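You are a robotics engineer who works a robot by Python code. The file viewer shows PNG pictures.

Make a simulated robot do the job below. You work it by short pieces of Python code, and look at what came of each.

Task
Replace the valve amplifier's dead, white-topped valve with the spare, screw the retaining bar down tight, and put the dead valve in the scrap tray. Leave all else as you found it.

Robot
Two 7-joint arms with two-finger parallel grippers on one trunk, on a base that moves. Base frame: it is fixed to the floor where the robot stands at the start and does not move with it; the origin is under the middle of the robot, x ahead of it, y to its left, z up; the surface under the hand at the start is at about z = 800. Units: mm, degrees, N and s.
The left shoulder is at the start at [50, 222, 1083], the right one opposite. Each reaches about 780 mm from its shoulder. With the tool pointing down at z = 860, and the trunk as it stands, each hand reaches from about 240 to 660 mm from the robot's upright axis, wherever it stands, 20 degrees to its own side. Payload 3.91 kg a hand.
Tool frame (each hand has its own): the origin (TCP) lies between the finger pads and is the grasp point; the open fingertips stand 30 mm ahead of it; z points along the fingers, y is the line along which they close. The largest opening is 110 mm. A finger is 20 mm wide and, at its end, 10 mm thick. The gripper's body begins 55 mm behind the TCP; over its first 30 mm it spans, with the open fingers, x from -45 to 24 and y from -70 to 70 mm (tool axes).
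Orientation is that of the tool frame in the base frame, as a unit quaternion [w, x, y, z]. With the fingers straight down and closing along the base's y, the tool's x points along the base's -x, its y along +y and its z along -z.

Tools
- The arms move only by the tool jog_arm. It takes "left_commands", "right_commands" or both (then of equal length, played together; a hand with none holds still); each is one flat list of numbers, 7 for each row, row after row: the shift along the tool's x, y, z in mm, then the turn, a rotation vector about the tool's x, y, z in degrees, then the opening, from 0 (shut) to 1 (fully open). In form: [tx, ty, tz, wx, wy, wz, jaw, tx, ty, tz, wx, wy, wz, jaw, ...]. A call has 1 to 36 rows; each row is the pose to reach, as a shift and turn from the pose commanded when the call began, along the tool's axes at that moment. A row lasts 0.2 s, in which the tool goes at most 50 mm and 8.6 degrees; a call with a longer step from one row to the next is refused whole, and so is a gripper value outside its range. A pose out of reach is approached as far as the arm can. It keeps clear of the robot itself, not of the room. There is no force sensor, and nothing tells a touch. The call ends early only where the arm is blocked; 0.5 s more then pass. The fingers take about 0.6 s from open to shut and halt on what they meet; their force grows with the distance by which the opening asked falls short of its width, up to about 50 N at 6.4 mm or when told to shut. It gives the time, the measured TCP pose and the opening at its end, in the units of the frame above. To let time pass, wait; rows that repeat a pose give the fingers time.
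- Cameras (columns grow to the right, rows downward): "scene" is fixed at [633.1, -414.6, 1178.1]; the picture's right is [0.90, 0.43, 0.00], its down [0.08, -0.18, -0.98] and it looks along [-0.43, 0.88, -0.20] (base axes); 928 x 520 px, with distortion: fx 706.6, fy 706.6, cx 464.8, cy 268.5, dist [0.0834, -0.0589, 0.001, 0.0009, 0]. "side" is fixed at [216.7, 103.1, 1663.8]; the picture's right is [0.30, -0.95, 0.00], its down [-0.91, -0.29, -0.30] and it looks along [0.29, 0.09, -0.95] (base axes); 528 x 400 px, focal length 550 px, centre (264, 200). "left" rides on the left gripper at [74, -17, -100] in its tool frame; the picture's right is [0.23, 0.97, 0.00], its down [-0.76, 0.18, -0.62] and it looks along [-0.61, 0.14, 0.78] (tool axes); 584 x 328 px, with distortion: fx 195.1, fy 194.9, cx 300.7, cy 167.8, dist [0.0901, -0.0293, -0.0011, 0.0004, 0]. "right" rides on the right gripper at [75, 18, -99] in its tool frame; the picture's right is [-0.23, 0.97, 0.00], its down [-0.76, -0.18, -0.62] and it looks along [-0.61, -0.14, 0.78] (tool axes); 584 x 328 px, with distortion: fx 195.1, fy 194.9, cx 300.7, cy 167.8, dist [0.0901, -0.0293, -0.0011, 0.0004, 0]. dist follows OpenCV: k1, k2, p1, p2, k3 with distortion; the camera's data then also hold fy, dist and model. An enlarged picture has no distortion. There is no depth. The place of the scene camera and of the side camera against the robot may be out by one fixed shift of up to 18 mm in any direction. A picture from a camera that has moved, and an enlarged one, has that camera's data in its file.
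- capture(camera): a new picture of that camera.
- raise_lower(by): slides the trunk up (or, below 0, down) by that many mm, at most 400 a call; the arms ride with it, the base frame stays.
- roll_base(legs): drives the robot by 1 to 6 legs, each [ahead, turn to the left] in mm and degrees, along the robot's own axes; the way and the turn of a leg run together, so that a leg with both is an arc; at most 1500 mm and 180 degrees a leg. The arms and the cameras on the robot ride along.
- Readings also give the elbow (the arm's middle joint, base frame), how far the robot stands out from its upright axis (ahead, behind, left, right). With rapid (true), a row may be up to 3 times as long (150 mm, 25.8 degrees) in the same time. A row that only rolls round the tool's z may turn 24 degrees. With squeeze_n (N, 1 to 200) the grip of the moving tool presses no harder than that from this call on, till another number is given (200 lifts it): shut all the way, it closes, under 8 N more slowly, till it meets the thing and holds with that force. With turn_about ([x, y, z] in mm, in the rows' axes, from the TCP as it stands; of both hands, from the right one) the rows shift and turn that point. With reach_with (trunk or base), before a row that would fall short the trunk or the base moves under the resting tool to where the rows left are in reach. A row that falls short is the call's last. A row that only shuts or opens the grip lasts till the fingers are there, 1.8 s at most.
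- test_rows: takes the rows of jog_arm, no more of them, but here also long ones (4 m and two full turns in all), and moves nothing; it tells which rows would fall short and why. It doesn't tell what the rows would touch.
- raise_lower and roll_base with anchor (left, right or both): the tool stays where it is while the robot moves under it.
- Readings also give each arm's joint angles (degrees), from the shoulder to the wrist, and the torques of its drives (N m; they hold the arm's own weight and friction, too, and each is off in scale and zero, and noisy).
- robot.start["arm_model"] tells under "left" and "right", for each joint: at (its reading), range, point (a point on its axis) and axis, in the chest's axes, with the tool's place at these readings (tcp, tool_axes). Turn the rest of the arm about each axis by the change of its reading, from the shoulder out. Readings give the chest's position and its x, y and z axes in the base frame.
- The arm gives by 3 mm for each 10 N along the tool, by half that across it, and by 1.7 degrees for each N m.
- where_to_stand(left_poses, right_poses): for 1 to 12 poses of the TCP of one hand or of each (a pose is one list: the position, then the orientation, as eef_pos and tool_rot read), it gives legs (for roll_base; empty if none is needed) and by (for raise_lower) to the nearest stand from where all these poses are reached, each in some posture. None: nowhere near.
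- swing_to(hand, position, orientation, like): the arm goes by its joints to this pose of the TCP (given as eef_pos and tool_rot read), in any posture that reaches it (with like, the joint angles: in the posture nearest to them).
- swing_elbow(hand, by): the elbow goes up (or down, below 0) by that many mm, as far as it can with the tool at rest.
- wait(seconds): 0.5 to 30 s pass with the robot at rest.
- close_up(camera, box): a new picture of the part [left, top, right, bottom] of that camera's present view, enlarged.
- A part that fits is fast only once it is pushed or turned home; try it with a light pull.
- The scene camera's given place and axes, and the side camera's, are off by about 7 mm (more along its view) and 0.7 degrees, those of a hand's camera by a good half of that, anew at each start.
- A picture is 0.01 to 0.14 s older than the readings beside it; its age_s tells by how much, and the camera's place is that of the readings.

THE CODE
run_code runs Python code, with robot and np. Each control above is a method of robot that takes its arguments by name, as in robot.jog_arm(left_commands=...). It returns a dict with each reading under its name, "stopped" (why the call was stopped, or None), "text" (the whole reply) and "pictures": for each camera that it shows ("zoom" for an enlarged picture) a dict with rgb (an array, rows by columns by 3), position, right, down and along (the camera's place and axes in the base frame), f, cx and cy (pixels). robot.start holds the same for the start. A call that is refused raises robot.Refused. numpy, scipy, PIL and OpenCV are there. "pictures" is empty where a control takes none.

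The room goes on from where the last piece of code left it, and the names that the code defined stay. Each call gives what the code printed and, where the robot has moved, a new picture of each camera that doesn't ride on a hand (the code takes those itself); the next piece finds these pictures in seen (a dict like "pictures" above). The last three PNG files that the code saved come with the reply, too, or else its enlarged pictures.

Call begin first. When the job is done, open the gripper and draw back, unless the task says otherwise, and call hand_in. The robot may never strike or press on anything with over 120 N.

Request:
begin()

```text
The code runs in /workdir/runs/start0.
clock: 0.0
left_eef_pos: [317.9, 248.6, 1145.3]
left_tool_rot: [0.001, 0.0, 1.0, 0.0]
left_opening: 109.9
left_joint angles: [-8.1, 133.3, 39.7, 110.2, -40.3, 95.4, -138.3]
left_joint torques: [5.67, 5.37, 3.59, -3.91, -0.04, 0.07, -0.04]
left_elbow: [96.9, 430.8, 1290.2]
right_eef_pos: [403.1, -0.1, 1140.7]
right_tool_rot: [0.001, 0.0, 1.0, 0.0]
right_opening: 110.0
right_joint angles: [116.4, 9.4, -77.4, 76.5, 113.0, -111.2, 74.3]
right_joint torques: [12.96, -0.33, 6.02, -1.6, 0.08, -0.08, 0.16]
right_elbow: [313.5, -250.0, 1222.6]
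trunk travel left (down, up): [-325.0, 157.0]
robot x, y, heading: [0.0, -0.2, 0.1]
stands out: [448.0, 293.0, 505.0, 317.0]
chest position: [0.3, 0.3, 1083.7]
chest axes: [[1.0, 0.0, 0.0], [0.0, 1.0, 0.0], [0.0, 0.0, 1.0]]
at 0 s; pictures: scene, side
```

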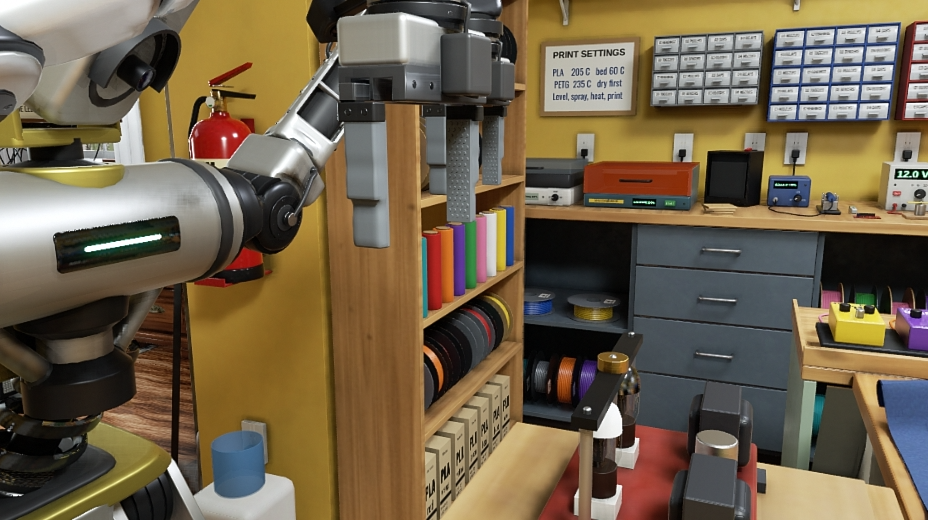

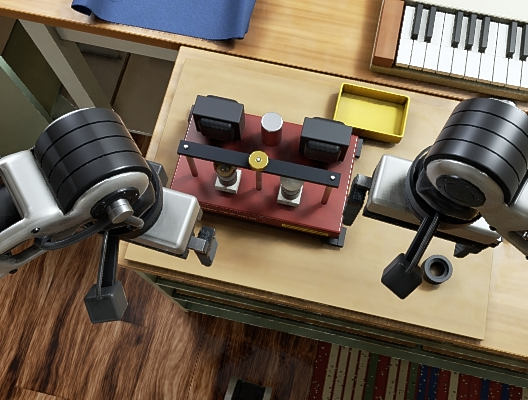

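```python
from PIL import Image
import json
def save(p,name,scale=1):
    im=Image.fromarray(np.asarray(p['rgb']).astype(np.uint8))
    if scale!=1: im=im.resize((int(im.width*scale),int(im.height*scale)),Image.LANCZOS)
    im.save(name)
print(robot.start.keys())
print(robot.start['arm_model'])
for k,v in robot.start['pictures'].items(): print(k,{a:b for a,b in v.items() if a!='rgb'})
r=robot.close_up(camera='side',box=[160,70,420,270]); save(r['pictures']['zoom'],'a.png')
print(r['text'])
print({a:b for a,b in r['pictures']['zoom'].items() if a!='rgb'}, r['pictures']['zoom']['rgb'].shape)
r=robot.capture(camera='left'); save(r['pictures']['left'],'b.png',2); print(r['text'])
r=robot.capture(camera='right'); save(r['pictures']['right'],'c.png',2)
print({a:b for a,b in r['pictures']['right'].items() if a!='rgb'})
```

```text
dict_keys(['stopped', 'text', 'clock', 'left_eef_pos', 'left_tool_rot', 'left_opening', 'left_joint angles', 'left_joint torques', 'left_elbow', 'right_eef_pos', 'right_tool_rot', 'right_opening', 'right_joint angles', 'right_joint torques', 'right_elbow', 'trunk travel left (down, up)', 'robot x, y, heading', 'stands out', 'chest position', 'chest axes', 'pictures', 'arm_model'])
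{'left': {'at': [-8.09, 133.33, 39.66, 110.21, -40.33, 95.45, -138.29], 'range': [[-66.0, 170.0], [-23.0, 147.0], [-147.0, 147.0], [2.0, 144.0], [-164.0, 164.0], [-115.0, 115.0], [-172.0, 172.0]], 'point': [[50.0, 157.8, 0.0], [50.0, 222.2, 0.0], [58.6, 287.2, 60.7], [95.3, 430.0, 209.2], [171.3, 379.6, 233.1], [316.8, 249.8, 251.7], [316.9, 249.8, 196.7]], 'axis': [[0.0, -1.0, 0.0], [0.99, 0.0, -0.1407], [-0.0966, -0.7274, -0.6793], [0.5531, 0.5282, -0.6442], [-0.7432, 0.6623, -0.095], [0.6653, 0.7465, 0.0001], [-0.0001, 0.0, 1.0]], 'slides': [False, False, False, False, False, False, False], 'tcp': [316.9, 249.8, 61.7], 'tool_axes': [[-1.0, -0.0001, -0.0001], [-0.0001, 1.0, 0.0], [0.0001, 0.0, -1.0]]}, 'right': {'at': [116.4, 9.43, -77.36, 76.46, 112.99, -111.24, 74.34], 'range': [[-66.0, 170.0], [-23.0, 147.0], [-147.0, 147.0], [2.0, 144.0], [-164.0, 164.0], [-115.0, 115.0], [-172.0, 172.0]], 'point': [[50.0, -157.8, 0.0], [50.0, -222.2, 0.0], [128.9, -236.9, 39.2], [313.9, -251.7, 135.9], [354.0, -176.7, 176.6], [403.3, -1.0, 247.5], [403.3, -1.0, 192.5]], 'axis': [[0.0, -1.0, 0.0], [0.4447, 0.0, -0.8957], [0.8836, -0.1638, 0.4387], [-0.466, -0.216, 0.858], [0.2515, 0.8974, 0.3625], [0.9629, -0.2698, -0.0001], [-0.0001, 0.0002, -1.0]], 'slides': [False, False, False, False, False, False, False], 'tcp': [403.3, -0.9, 57.5], 'tool_axes': [[-1.0, -0.0001, 0.0001], [-0.0001, 1.0, 0.0002], [-0.0001, 0.0002, -1.0]]}}
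scene {'position': array([ 633.1, -414.6, 1178.1]), 'right': array([0.9011, 0.4337, 0.    ]), 'down': array([ 0.0849, -0.1765, -0.9806]), 'along': array([-0.4253,  0.8836, -0.1959]), 'f': 706.6, 'cx': 464.8, 'cy': 268.5, 'fy': 706.6, 'dist': array([ 0.0834, -0.0589,  0.001 ,  0.0009,  0.    ]), 'model': 'radial', 'age_s': 0.078}
right {'position': array([ 327.3,   16.8, 1239.4]), 'right': array([2.260e-01, 9.742e-01, 1.000e-04]), 'down': array([ 0.762 , -0.1768,  0.6231]), 'along': array([ 0.6069, -0.1407, -0.7821]), 'f': 195.1, 'cx': 300.7, 'cy': 167.8, 'fy': 194.9, 'dist': array([ 0.0901, -0.0293, -0.0011,  0.0004,  0.    ]), 'model': 'radial', 'age_s': 0.033}
left {'position': array([ 244.5,  233.6, 1244.6]), 'right': array([-2.273e-01,  9.738e-01, -1.000e-04]), 'down': array([0.7611, 0.1778, 0.6239]), 'along': array([ 0.6075,  0.1418, -0.7816]), 'f': 195.1, 'cx': 300.7, 'cy': 167.8, 'fy': 194.9, 'dist': array([ 0.0901, -0.0293, -0.0011,  0.0004,  0.    ]), 'model': 'radial', 'age_s': 0.036}
side {'position': array([ 216.7,  103.1, 1663.8]), 'right': array([ 0.299 , -0.9542,  0.    ]), 'down': array([-0.9103, -0.2852, -0.3   ]), 'along': array([ 0.2863,  0.0897, -0.9539]), 'f': 549.5, 'cx': 264.0, 'cy': 200.0, 'age_s': 0.067}
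2.00 times; it has an f, cx and cy of its own
{'position': array([ 216.7,  103.1, 1663.8]), 'right': array([ 0.299 , -0.9542,  0.    ]), 'down': array([-0.9103, -0.2852, -0.3   ]), 'along': array([ 0.2863,  0.0897, -0.9539]), 'f': 1099.0, 'cx': 212.0, 'cy': 260.0, 'age_s': 0.067} (400, 528, 3)
taken
{'position': array([ 327.3,   16.8, 1239.4]), 'right': array([2.260e-01, 9.742e-01, 1.000e-04]), 'down': array([ 0.762 , -0.1768,  0.6231]), 'along': array([ 0.6069, -0.1407, -0.7821]), 'f': 195.1, 'cx': 300.7, 'cy': 167.8, 'fy': 194.9, 'dist': array([ 0.0901, -0.0293, -0.0011,  0.0004,  0.    ]), 'model': 'radial', 'age_s': 0.033}
at 0 s; pictures: a.png, b.png, c.png
```

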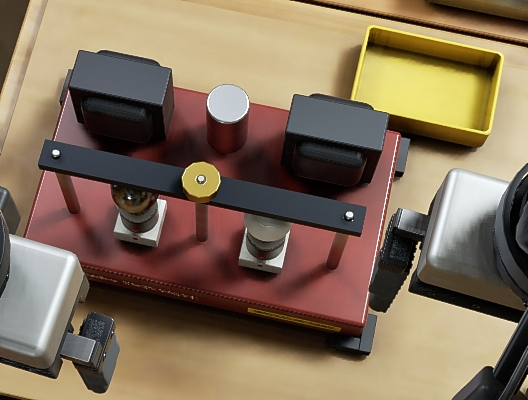

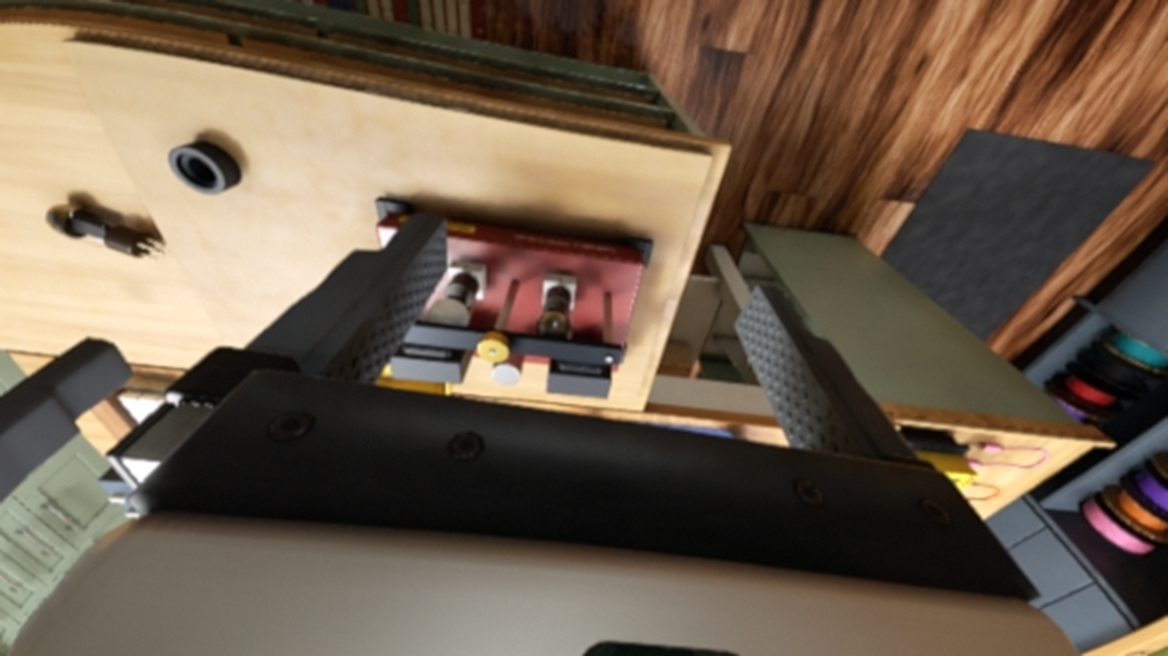

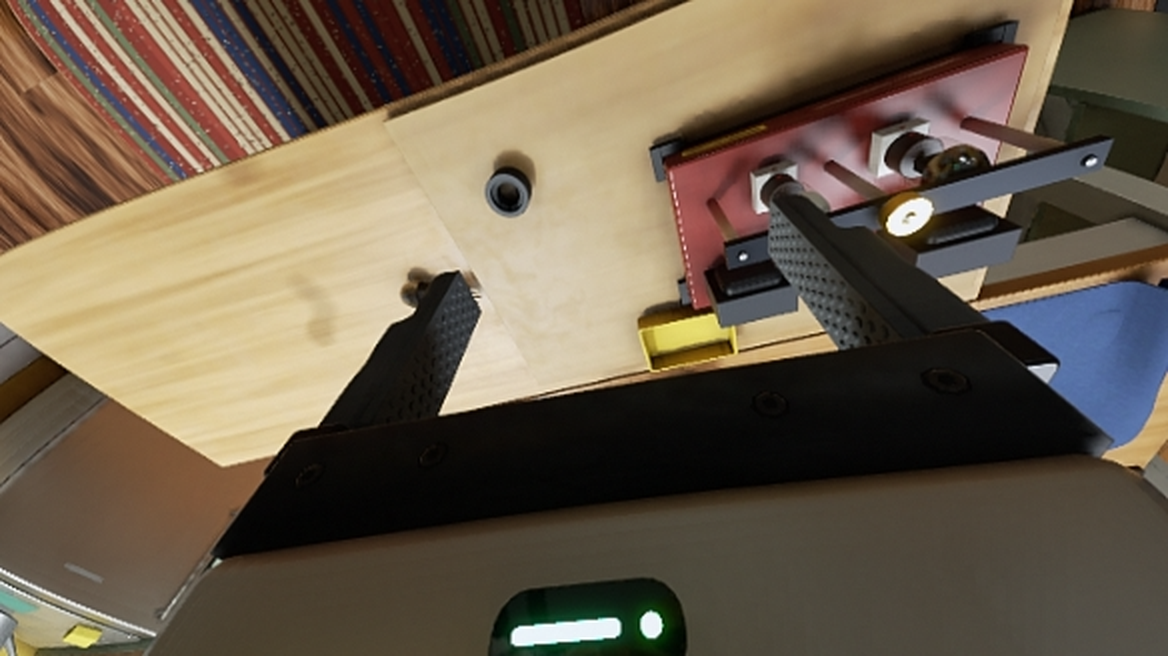

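```python
r=robot.close_up(camera='scene',box=[520,320,800,520]); save(r['pictures']['zoom'],'a.png');print(r['text'])
r=robot.close_up(camera='side',box=[240,180,360,260]); save(r['pictures']['zoom'],'b.png',2);print(r['text'])
r=robot.close_up(camera='left',box=[10,55,140,140]); save(r['pictures']['zoom'],'c.png',2);print(r['text'])
```

```text
2.62 times; it has an f, cx and cy of its own
4.40 times; it has an f, cx and cy of its own
4.04 times; it has an f, cx and cy of its own
at 0 s; pictures: a.png, b.png, c.png
```

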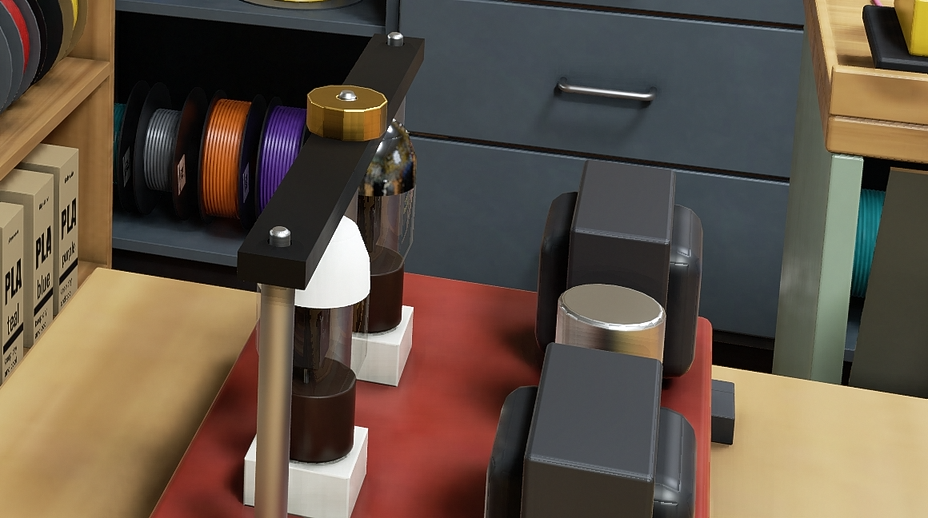

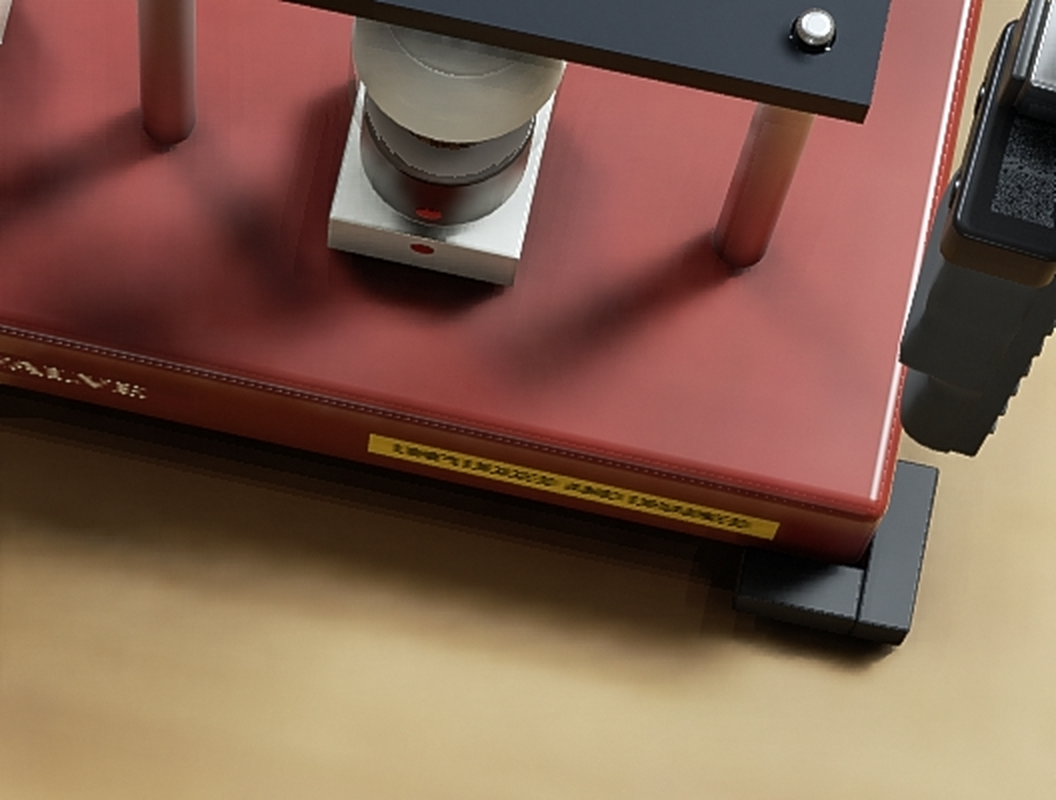

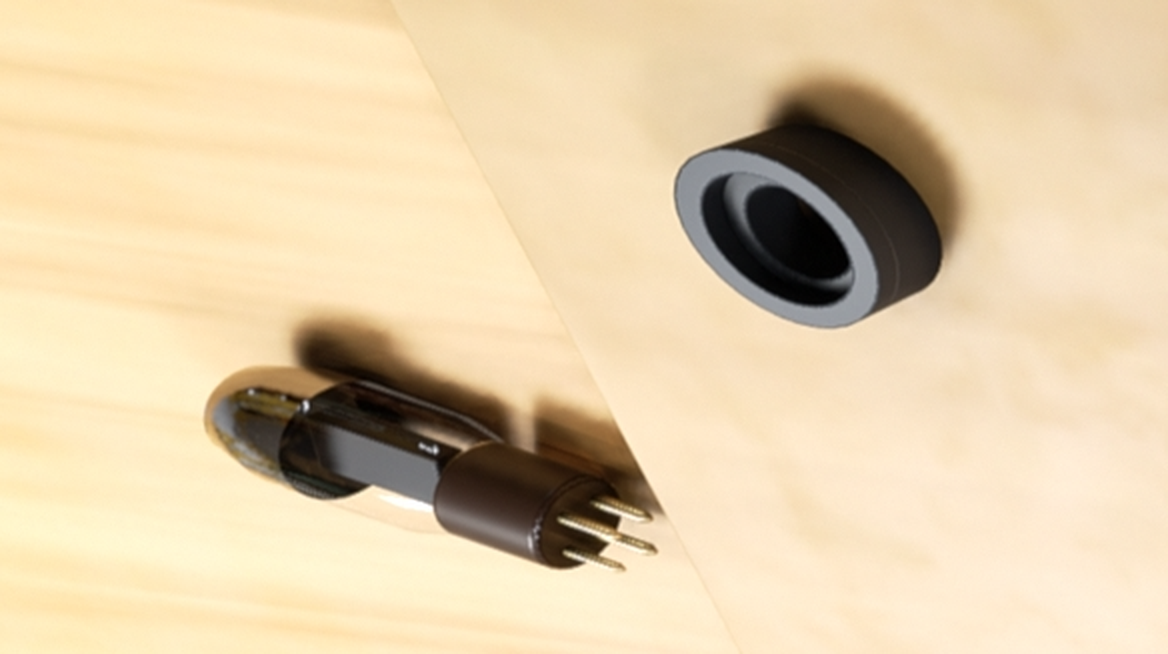

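```python
import cv2
from scipy.spatial.transform import Rotation as Rot
np.set_printoptions(precision=2,suppress=True,linewidth=160)
def Kof(p): return np.array([[p['f'],0,p['cx']],[0,p.get('fy',p['f']),p['cy']],[0,0,1.]])
def Rc(p):
    M=np.array([p['right'],p['down'],p['along']],float).T
    U,S,Vt=np.linalg.svd(M); return U@Vt
def ray(p,u,v):
    d=p.get('dist',None)
    if d is not None:
        x,y=cv2.undistortPointsIter(np.array([[[u,v]]],float),Kof(p),np.array(d,float),None,None,(3,50,1e-9))[0,0]
    else:
        x=(u-p['cx'])/p['f'];y=(v-p['cy'])/p.get('fy',p['f'])
    r=Rc(p)@np.array([x,y,1.]); return np.array(p['position'],float),r/np.linalg.norm(r)
def proj(p,X):
    X=np.atleast_2d(np.array(X,float)); Xc=(X-p['position'])@Rc(p)
    d=p.get('dist',None)
    uv,_=cv2.projectPoints(Xc,np.zeros(3),np.zeros(3),Kof(p),np.zeros(5) if d is None else np.array(d,float))
    return uv[:,0].squeeze()
def onz(p,u,v,z):
    o,d=ray(p,u,v); return o+d*(z-o[2])/d[2]
def tri(obs):
    A=np.zeros((3,3));b=np.zeros(3);rs=[]
    for p,u,v in obs:
        o,d=ray(p,u,v);M=np.eye(3)-np.outer(d,d);A+=M;b+=M@o;rs.append((o,M))
    X=np.linalg.solve(A,b); return X,np.array([np.linalg.norm(M@(X-o)) for o,M in rs])
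def q2R(q): return Rot.from_quat([q[1],q[2],q[3],q[0]]).as_matrix()
def R2q(R):
    q=Rot.from_matrix(R).as_quat(); return [float(q[3]),float(q[0]),float(q[1]),float(q[2])]
def zoom(cam,box,name=None,scale=1):
    r=robot.close_up(camera=cam,box=[int(round(b)) for b in box]); p=r['pictures']['zoom']
    if name: save(p,name,scale)
    return p
def cap(cam,name=None,scale=2):
    p=robot.capture(camera=cam)['pictures'][cam]
    if name: save(p,name,scale)
    return p
S0=zoom('side',[160,70,420,270]); C0=zoom('scene',[520,320,800,520]); R0=cap('right'); L0=cap('left')
pts={'studC':[(S0,201,179),(C0,347,94),(R0,908/2,215/2),(L0,493/2,349/2)],
'studL':[(S0,56,153),(C0,395,36),(R0,1091/2,161/2),(L0,610/2,358/2)],
'studR':[(S0,349,215),(C0,279,231),(R0,743/2,257/2)],
'cap':[(S0,228,103),(C0,611,305),(L0,507/2,374/2)]}
for k,o in pts.items(): print(k,*tri(o), tri(o[:2])[0])
print(onz(R0,508/2,192/2,825), onz(L0,197/2,168/2,825), onz(robot.start['pictures']['side'],437,269,825))
print(onz(L0,50/2,218/2,815),onz(L0,140/2,243/2,815))
for u,v in [(369,26),(503,54),(487,139),(351,108)]: print(onz(S0,u,v,825))
```

```text
studC [482.46 192.72 976.04] [6.71 5.74 4.07 6.05] [482.34 194.47 973.21]
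studL [475.45 296.58 968.3 ] [8.52 6.18 3.6  6.42] [475.03 297.07 965.26]
studR [490.04  91.12 963.25] [4.7  4.15 0.84] [489.66  91.65 962.89]
cap [573.79 199.7  913.92] [9.84 4.58 6.25] [572.26 201.77 909.16]
[ 441.48 -109.08  825.  ] [ 456.73 -123.41  825.  ] [ 441.81 -105.45  825.  ]
[ 556.61 -305.01  815.  ] [ 567.4  -223.01  815.  ]
[709.42 116.4  825.  ]
[717.62   0.78 825.  ]
[636.9   -4.08 825.  ]
[630.39 110.88 825.  ]
at 0 s; pictures: 008_zoom.png, 009_zoom.png
```

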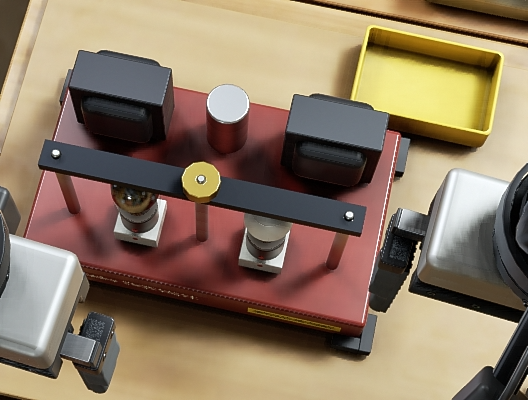

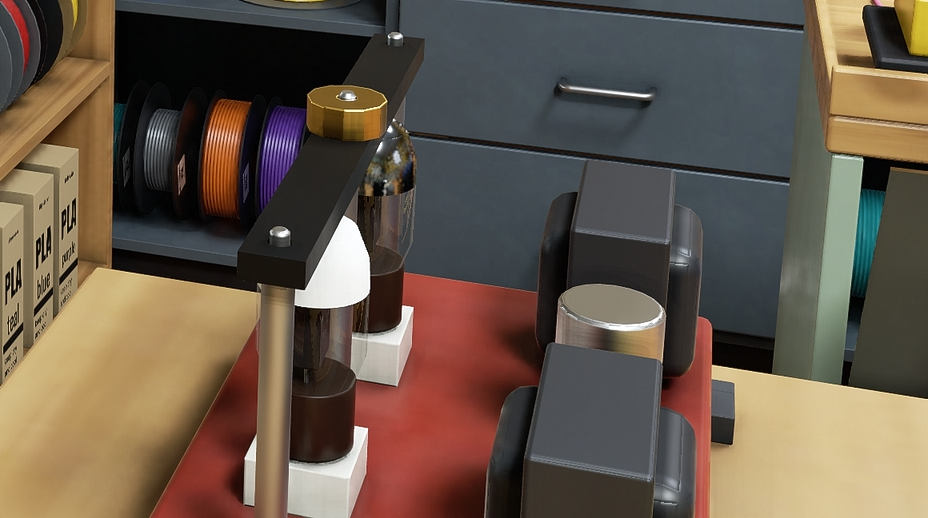

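```python
import time, pickle
st={'last':robot.start}
cmd={h:[np.array(robot.start[h+'_eef_pos'],float),q2R(robot.start[h+'_tool_rot'])] for h in('left','right')}
jaw={'left':1.0,'right':1.0}
def meas(h,r=None):
    r=r or st['last']; return np.array(r[h+'_eef_pos'],float),q2R(r[h+'_tool_rot'])
def sync(h): cmd[h]=list(meas(h))
def Rz(a): return Rot.from_euler('z',a,degrees=True).as_matrix()
def Ry(a): return Rot.from_euler('y',a,degrees=True).as_matrix()
def Rx(a): return Rot.from_euler('x',a,degrees=True).as_matrix()
RD=np.diag([-1.,1,-1])
def down(yaw=0,tilt=0): return Rz(yaw)@Ry(-tilt)@RD   # tilt>0: fingers point ahead (+x before yaw)
def rv(R): return Rot.from_matrix(R).as_rotvec(degrees=True)
def mkrows(h,wps,step=25,astep=7,roll=20):
    p0,R0_=cmd[h]; rows=[];poses=[]; pp,RR=p0,R0_; j=jaw[h]
    for w in wps:
        p,R=np.array(w[0],float),w[1]
        if len(w)>2 and w[2] is not None: j=w[2]
        d=rv(RR.T@R); a=np.linalg.norm(d)
        al=roll if (np.linalg.norm(d[:2])<0.01 and np.linalg.norm(p-pp)<0.01) else astep
        n=max(1,int(np.ceil(max(np.linalg.norm(p-pp)/step,a/al)-1e-9)))
        for i in range(1,n+1):
            poses.append((pp+(p-pp)*i/n,RR@Rot.from_rotvec(d*i/n,degrees=True).as_matrix(),j))
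        pp,RR=p,R
    return poses
def rel(h,poses):
    p0,R0_=cmd[h]; out=[]
    for p,R,j in poses: out+=list(R0_.T@(p-p0))+list(rv(R0_.T@R))+[j]
    return [float(x) for x in out]
def status(h,r=None):
    r=r or st['last']; p,R=meas(h,r)
    print(h,'t',r['clock'],'pos',p,'err',p-cmd[h][0],'rerr',rv(R@cmd[h][1].T),'open',r[h+'_opening'],'q',np.array(r[h+'_joint angles']).round(0),'stop',r['stopped'])
def play(h,poses,quiet=False,**kw):
    i=0
    while i<len(poses):
        ch=[]
        for ps in poses[i:i+36]:
            if np.linalg.norm(rv(cmd[h][1].T@ps[1]))>172: break
            ch.append(ps)
        r=robot.jog_arm(**{h+'_commands':rel(h,ch)},**kw); st['last']=r
        cmd[h]=[ch[-1][0].copy(),ch[-1][1].copy()]; jaw[h]=ch[-1][2]; i+=len(ch)
        if r['stopped'] or 'short' in r['text']:
            print('!!',r['text']); status(h); raise RuntimeError('stopped')
    if not quiet: status(h)
    return r
def go(h,p=None,R=None,j=None,step=25,astep=7,quiet=False,hold=0,**kw):
    p=cmd[h][0] if p is None else np.array(p,float); R=cmd[h][1] if R is None else R
    ps=mkrows(h,[(p,R,j)],step,astep); ps+=[ps[-1]]*hold
    return play(h,ps,quiet,**kw)
def test(h,wps):
    ps=[(np.array(w[0],float),w[1],jaw[h]) for w in wps]
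    r=robot.test_rows(**{h+'_commands':rel(h,ps)}); print(r['text']); return r
test('left',[([470,220,1100],down(0))])
r=go('left',[470,220,1100],down(0))
print(r['text']); print(r['pictures'].keys())
r=robot.capture(camera='left'); print(r.keys()); p=r['pictures']['left']; save(p,'a.png',2)
pm,Rm=meas('left'); print(Rm.T@(p['position']-pm), Rm.T@Rc(p))
```

```text
every row is in reach
left t 1.9 pos [ 469.5  224.  1097.6] err [-0.5  4.  -2.4] rerr [0. 0. 0.] open 109.9 q [ -43.  145.   56.   82.  -53.   93. -143.] stop None
clock: 1.9
left_eef_pos: [469.5, 224.0, 1097.6]
left_tool_rot: [0.0, 0.0, 1.0, 0.0]
left_opening: 109.9
left_joint angles: [-42.9, 144.8, 56.2, 82.5, -53.2, 93.1, -143.2]
left_joint torques: [11.34, 2.67, 4.29, -2.74, -0.14, -0.03, -0.02]
left_elbow: [228.0, 376.6, 1261.9]
right_eef_pos: [402.9, -0.1, 1140.8]
right_tool_rot: [0.001, 0.0, 1.0, 0.0]
right_opening: 110.0
right_joint angles: [116.4, 9.4, -77.4, 76.4, 113.0, -111.3, 74.3]
right_joint torques: [13.03, -0.66, 6.01, -1.45, 0.11, -0.09, 0.17]
right_elbow: [313.5, -250.0, 1222.6]
left joints allow a turn about the tool's z of: [30.0, -310.0]
trunk travel left (down, up): [-325.0, 157.0]
robot x, y, heading: [0.0, -0.2, 0.1]
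stands out: [517.0, 293.0, 455.0, 317.0]
chest position: [0.1, 0.3, 1083.5]
chest axes: [[1.0, 0.0, 0.0002], [0.0, 1.0, -0.0001], [-0.0002, 0.0001, 1.0]]
dict_keys([])
dict_keys(['stopped', 'text', 'taken', 'pictures'])
[ 74.7 -19.5 -99.4] [[ 0.23 -0.76 -0.61]
 [ 0.97  0.18  0.14]
 [-0.   -0.62  0.78]]
at 2 s; pictures: scene, side, a.png
```

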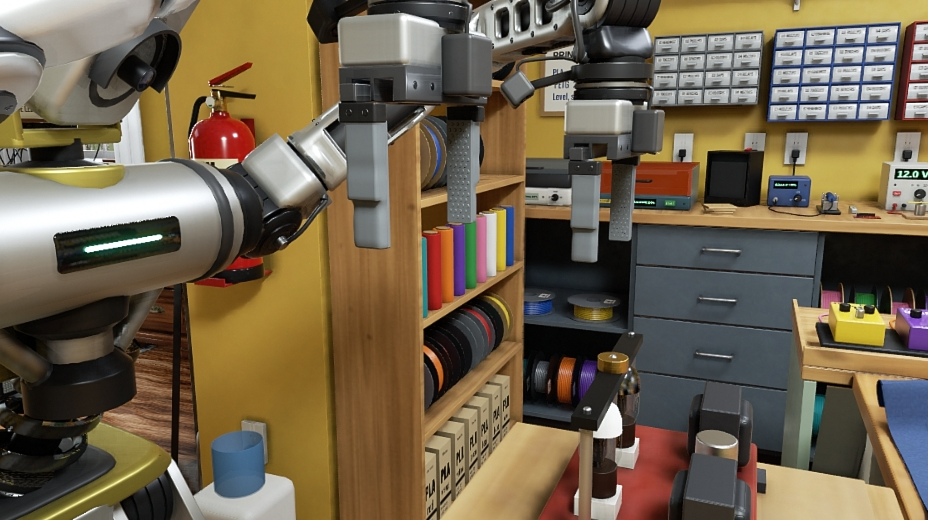

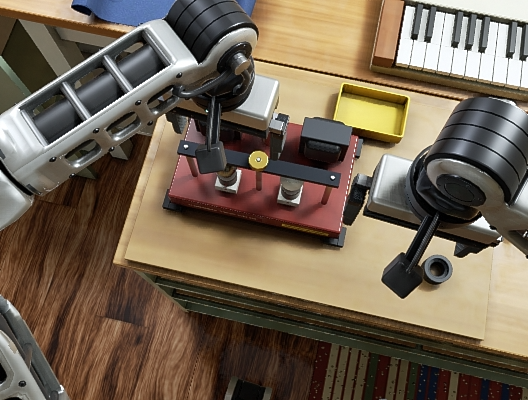

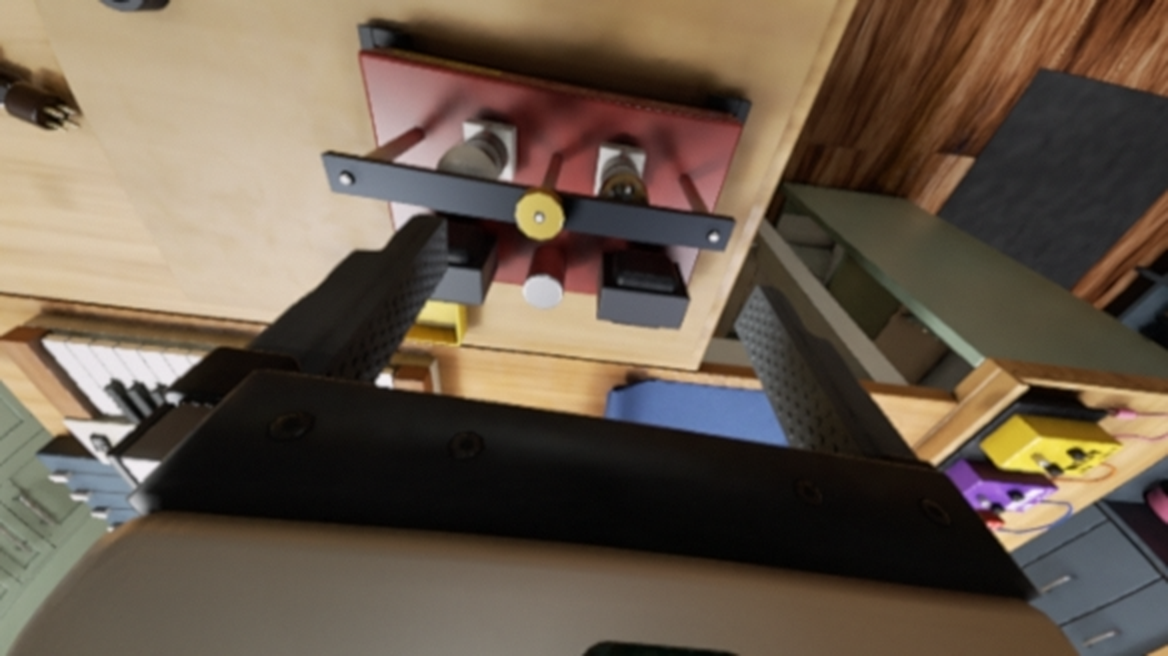

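```python
def lift(by,anchor=None):
    z0=st['last']['chest position'][2]
    r=robot.raise_lower(by=by,**({'anchor':anchor} if anchor else {})); st['last']=r
    dz=r['chest position'][2]-z0
    for h in cmd:
        if anchor not in (h,'both'): cmd[h][0]=cmd[h][0]+np.array([0,0,dz])
        status(h)
    return r
r=lift(120); print(r['text'])
go('right',[480,-230,1100],down(0))
go('left',[470,200,1100],down(0))
views=[]
def boxfor(p,X,z):
    W,H=p['rgb'].shape[1],p['rgb'].shape[0]; u,v=proj(p,X); w,hh=W/z/2,H/z/2
    u=np.clip(u,w,W-w); v=np.clip(v,hh,H-hh); return [u-w,v-hh,u+w,v+hh]
def look(cam,X,z,name=None,scale=1,full=None):
    p=full or cap(cam); q=zoom(cam,boxfor(p,X,z),name,scale); q['cam']=cam
    if cam in cmd: q['meas']=meas(cam); q['cmd']=(cmd[cam][0].copy(),cmd[cam][1].copy()); q['joints']=st['last'][cam+'_joint angles']
    return q
a=look('left',[482,193,950],2.2,'a.png',2)
b=look('right',[560,-260,820],4,'b.png',2)
print(st['last']['text'])
```

```text
left t 4.0 pos [ 469.2  221.6 1216.6] err [-0.8  1.6 -3.1] rerr [ 0.   -0.11  0.  ] open 109.9 q [ -43.  144.   57.   83.  -54.   93. -143.] stop None
right t 4.0 pos [ 402.7   -1.7 1260.3] err [-0.4 -1.6 -0.1] rerr [0. 0. 0.] open 110.0 q [ 116.   10.  -77.   77.  113. -111.   74.] stop None
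clock: 4.0
left_eef_pos: [469.2, 221.6, 1216.6]
left_tool_rot: [0.001, 0.0, 1.0, 0.0]
left_opening: 109.9
left_joint angles: [-43.3, 144.4, 57.0, 82.8, -53.9, 93.2, -142.8]
left_joint torques: [11.32, 3.49, 4.71, -3.24, 0.04, 0.17, -0.05]
left_elbow: [227.1, 384.2, 1376.6]
right_eef_pos: [402.7, -1.7, 1260.3]
right_tool_rot: [0.001, 0.0, 1.0, 0.0]
right_opening: 110.0
right_joint angles: [116.1, 9.5, -77.1, 76.7, 112.7, -111.3, 74.5]
right_joint torques: [13.22, -0.72, 6.54, -1.93, 0.19, -0.17, 0.11]
right_elbow: [313.7, -253.0, 1339.1]
trunk travel left (down, up): [-445.0, 37.0]
robot x, y, heading: [0.0, -0.2, 0.1]
stands out: [517.0, 293.0, 456.0, 317.0]
chest position: [1.1, 1.2, 1203.2]
chest axes: [[1.0, 0.0, -0.0002], [0.0, 1.0, -0.0001], [0.0002, 0.0001, 1.0]]
right t 6.8 pos [ 480.2 -229.7 1101.1] err [0.2 0.3 1.1] rerr [ 0.11 -0.    0.  ] open 110.0 q [104.  46. -94.  91. 100. -96.  46.] stop None
left t 8.2 pos [ 469.6  202.1 1096. ] err [-0.4  2.1 -4. ] rerr [ 0.11 -0.11  0.  ] open 109.9 q [ -52.  144.   52.   94.  -61.   77. -136.] stop None
clock: 8.2
left_eef_pos: [469.6, 202.1, 1096.0]
left_tool_rot: [0.001, 0.0, 1.0, 0.001]
left_opening: 109.9
left_joint angles: [-52.5, 143.6, 52.4, 94.1, -60.8, 76.6, -135.8]
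left_joint torques: [11.44, 2.08, 4.77, -2.48, -0.05, -0.03, -0.07]
left_elbow: [254.5, 386.0, 1344.5]
right_eef_pos: [480.3, -229.7, 1101.5]
right_tool_rot: [0.001, 0.0, 1.0, 0.0]
right_opening: 110.0
right_joint angles: [104.3, 45.7, -93.9, 91.2, 100.1, -96.1, 45.7]
right_joint torques: [12.81, -3.42, 6.85, -0.81, 0.07, -0.05, 0.13]
right_elbow: [265.0, -420.6, 1255.4]
left joints allow a turn about the tool's z of: [40.0, -310.0]
trunk travel left (down, up): [-445.0, 37.0]
robot x, y, heading: [0.0, -0.2, 0.1]
stands out: [528.0, 293.0, 460.0, 486.0]
chest position: [-0.5, 0.6, 1202.7]
chest axes: [[1.0, 0.0, 0.0001], [0.0, 1.0, 0.0001], [-0.0001, -0.0001, 1.0]]
at 8 s; pictures: scene, side, a.png, b.png
```

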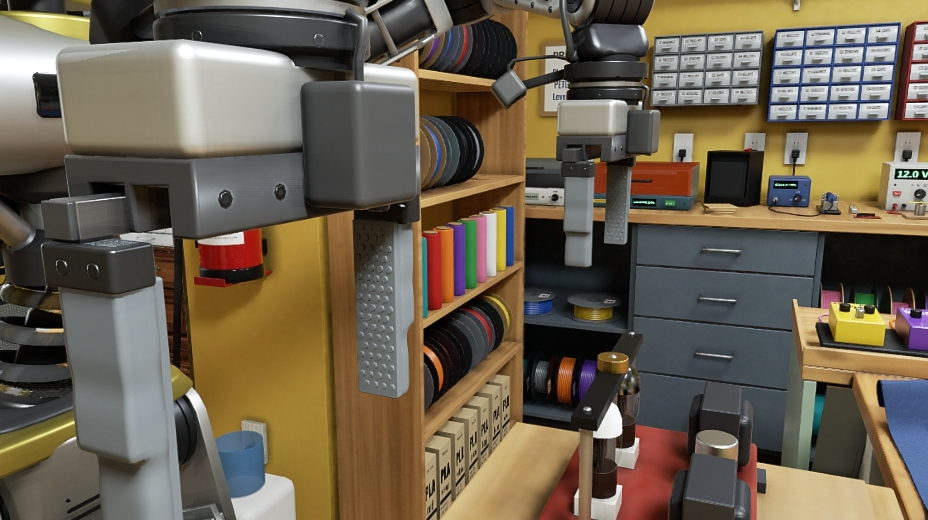

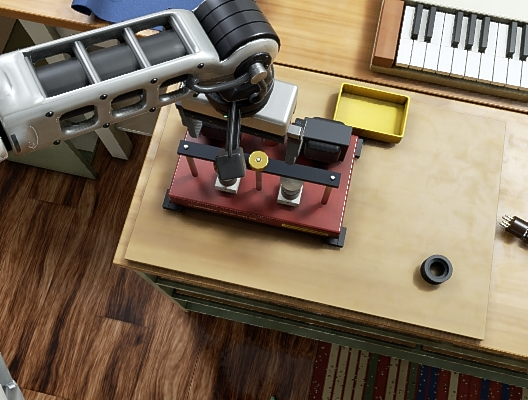

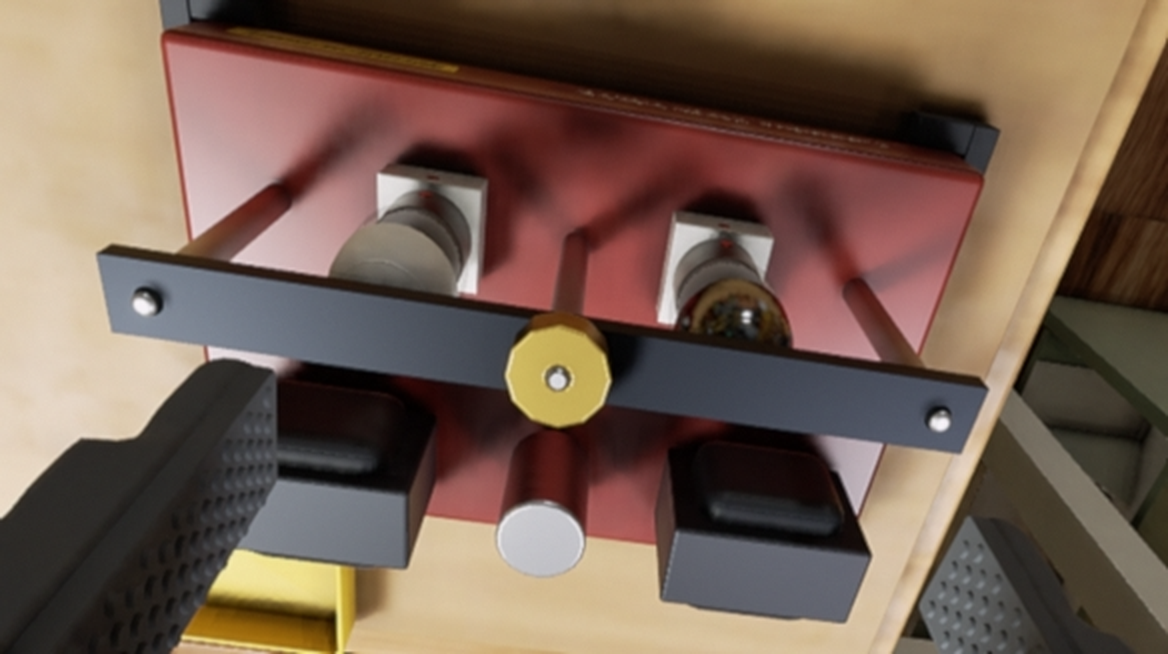

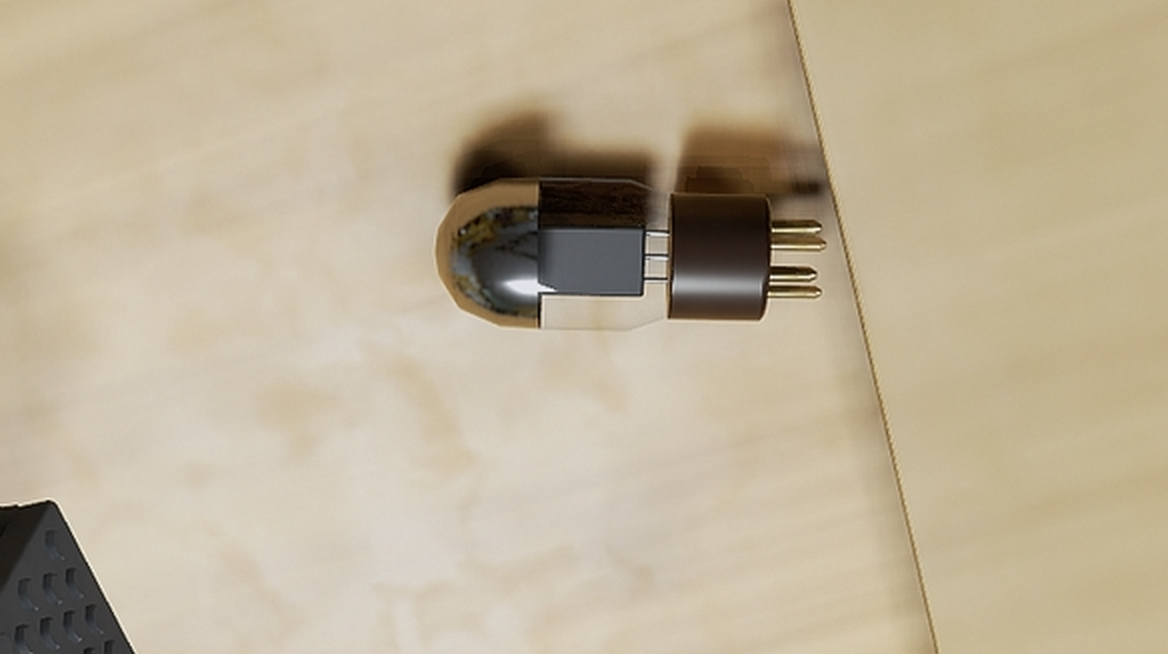

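```python
V={'l0':a,'r0':b}
for i,(yaw,pos) in enumerate([(90,[482,183,1100]),(180,[482,193,1100]),(270,[482,200,1100])]):
    go('left',pos,cmd['left'][1],quiet=True); go('left',None,down(yaw))
    V['l%d'%(i+1)]=look('left',[482,193,950],2.0,'abc'[i]+'.png',2)
```

```text
left t 10.4 pos [ 480.3  185.  1098. ] err [-1.7  2.  -2. ] rerr [0.   0.16 0.  ] open 109.9 q [-55. 147.  54.  90. -60.  77. -46.] stop None
left t 12.4 pos [ 481.1  195.  1096.3] err [-0.9  2.  -3.7] rerr [0.   0.11 0.11] open 109.9 q [-52. 147.  50.  91. -58.  76.  43.] stop None
left t 14.5 pos [ 479.4  201.1 1098.5] err [-2.6  1.1 -1.5] rerr [0.08 0.08 0.  ] open 109.9 q [-51. 147.  48.  91. -57.  74. 131.] stop None
at 14 s; pictures: scene, side, a.png, b.png, c.png
```

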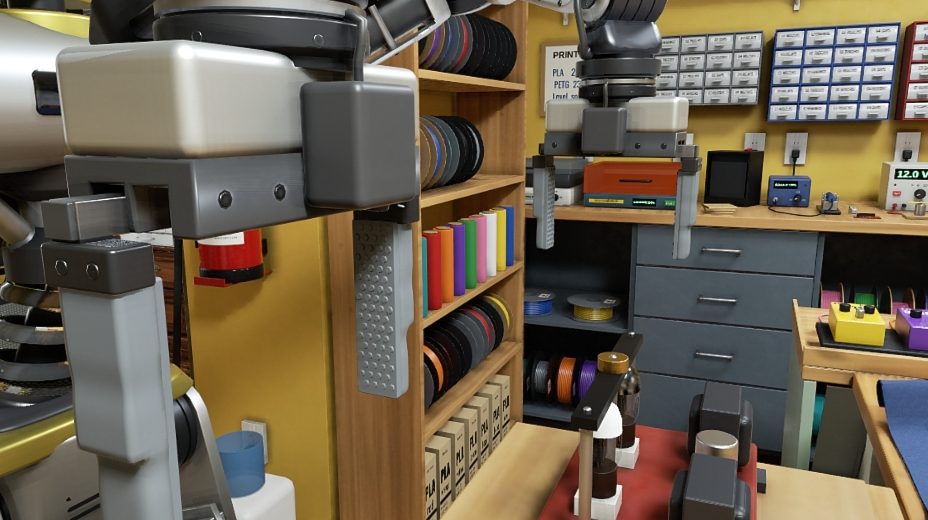

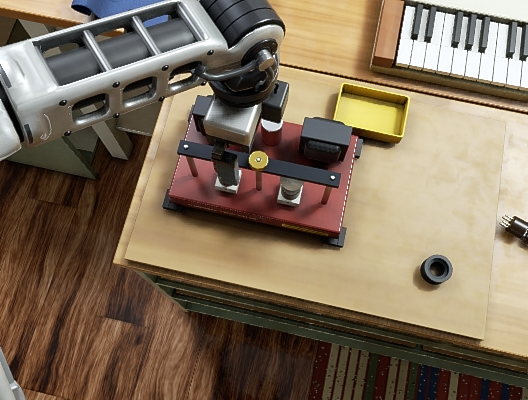

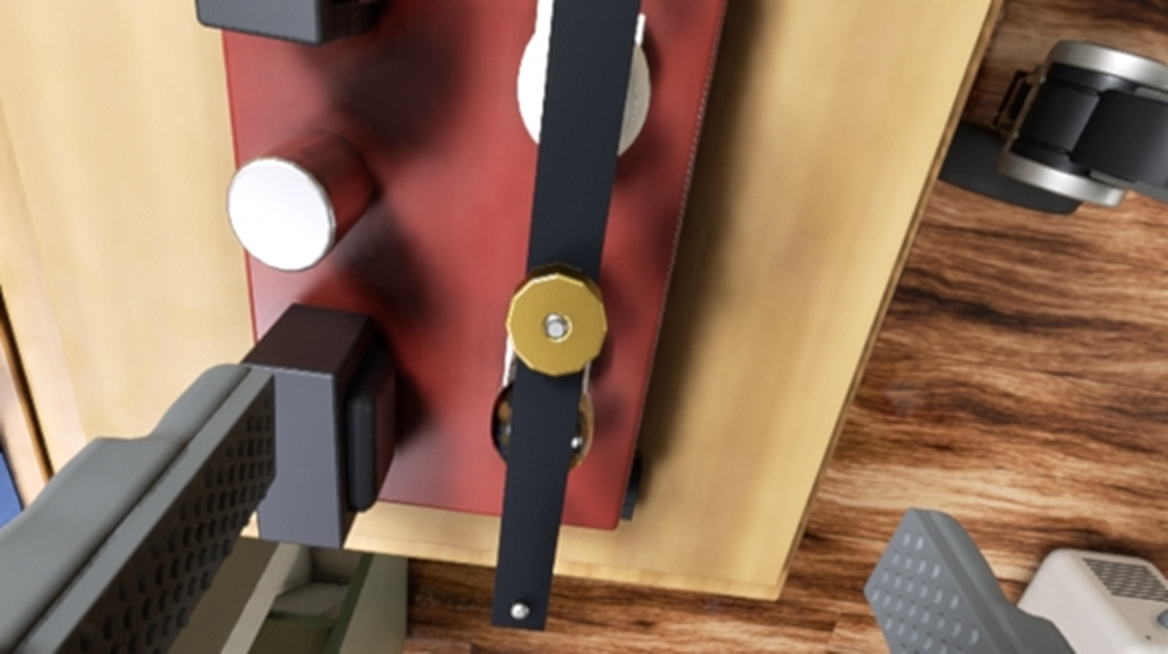

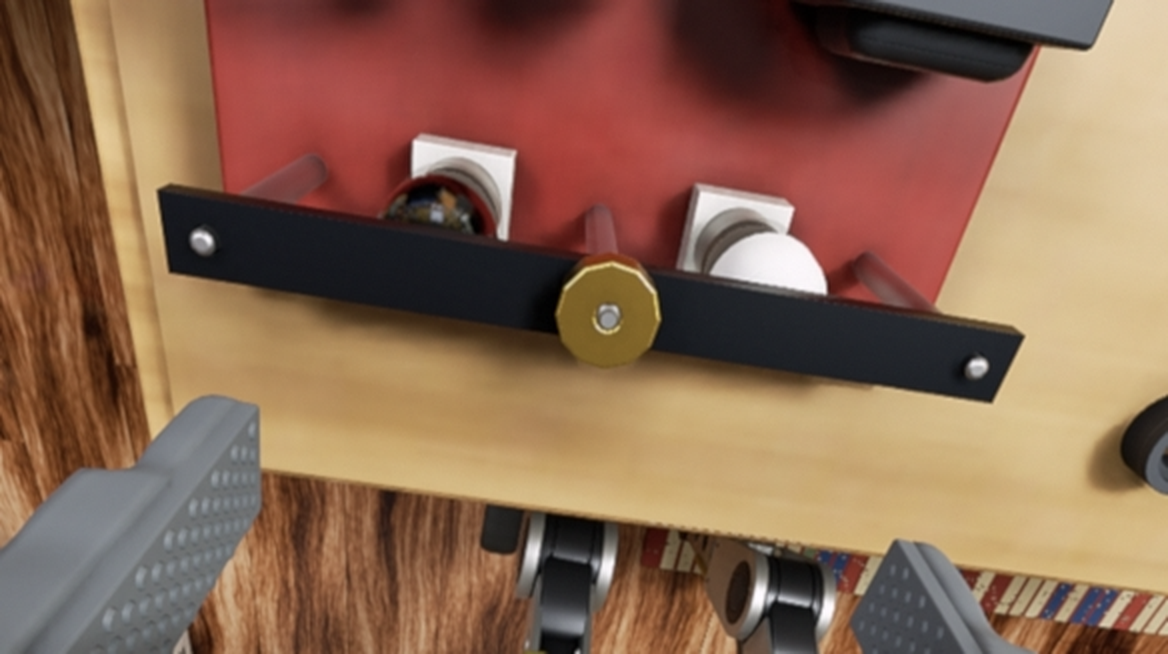

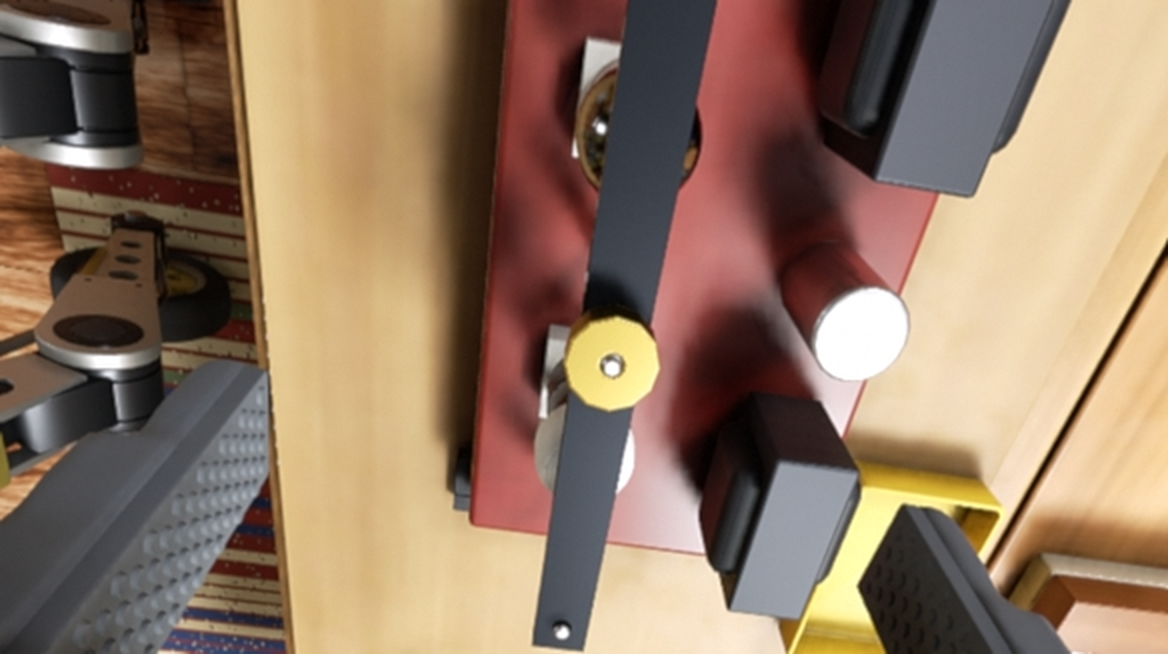

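```python
go('left',[400,330,1120],down(270),quiet=True); go('left',None,down(135),quiet=True); go('left',None,down(0))
r=robot.swing_elbow(hand='left',by=-90); st['last']=r; status('left'); print(r['left_elbow'])
test('right',[([450,60,1100],down(60))])
go('right',[450,70,1100],down(60))
V['r1']=look('right',[500,185,940],2.0,'a.png',2)
go('right',[390,100,1080],down(20))
V['r2']=look('right',[500,185,940],2.0,'b.png',2)
go('right',[420,-130,1080],down(0))
V['s0']=look('side',[505,190,940],2.8,'c.png',2)
```

```text
left t 20.0 pos [ 399.   330.7 1119.4] err [-1.   0.7 -0.6] rerr [-0.    0.   -0.11] open 109.9 q [ -46.  114.   56.  107.  -72.   92. -144.] stop None
left t 21.2 pos [ 398.8  331.  1119.4] err [-1.2  1.  -0.6] rerr [-0. -0. -0.] open 109.9 q [ -63.  111.   78.  107.  -77.  100. -142.] stop None
[164.8, 491.5, 1255.2]
every row is in reach
right t 24.2 pos [ 451.8   70.  1099. ] err [ 1.8  0.  -1. ] rerr [-0.16  0.04 -0.16] open 110.0 q [101.  -2. -89.  70. 100. -95.  12.] stop None
right t 25.7 pos [ 389.9   99.5 1079.7] err [-0.1 -0.5 -0.3] rerr [ 0.13 -0.09 -0.19] open 110.0 q [102.  -3. -91.  81. 102. -90.  64.] stop None
right t 28.2 pos [ 419.6 -130.5 1078.5] err [-0.4 -0.5 -1.5] rerr [0.34 0.11 0.23] open 110.0 q [104.  38. -95. 105. 102. -91.  67.] stop None
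at 28 s; pictures: scene, side, a.png, b.png, c.png
```

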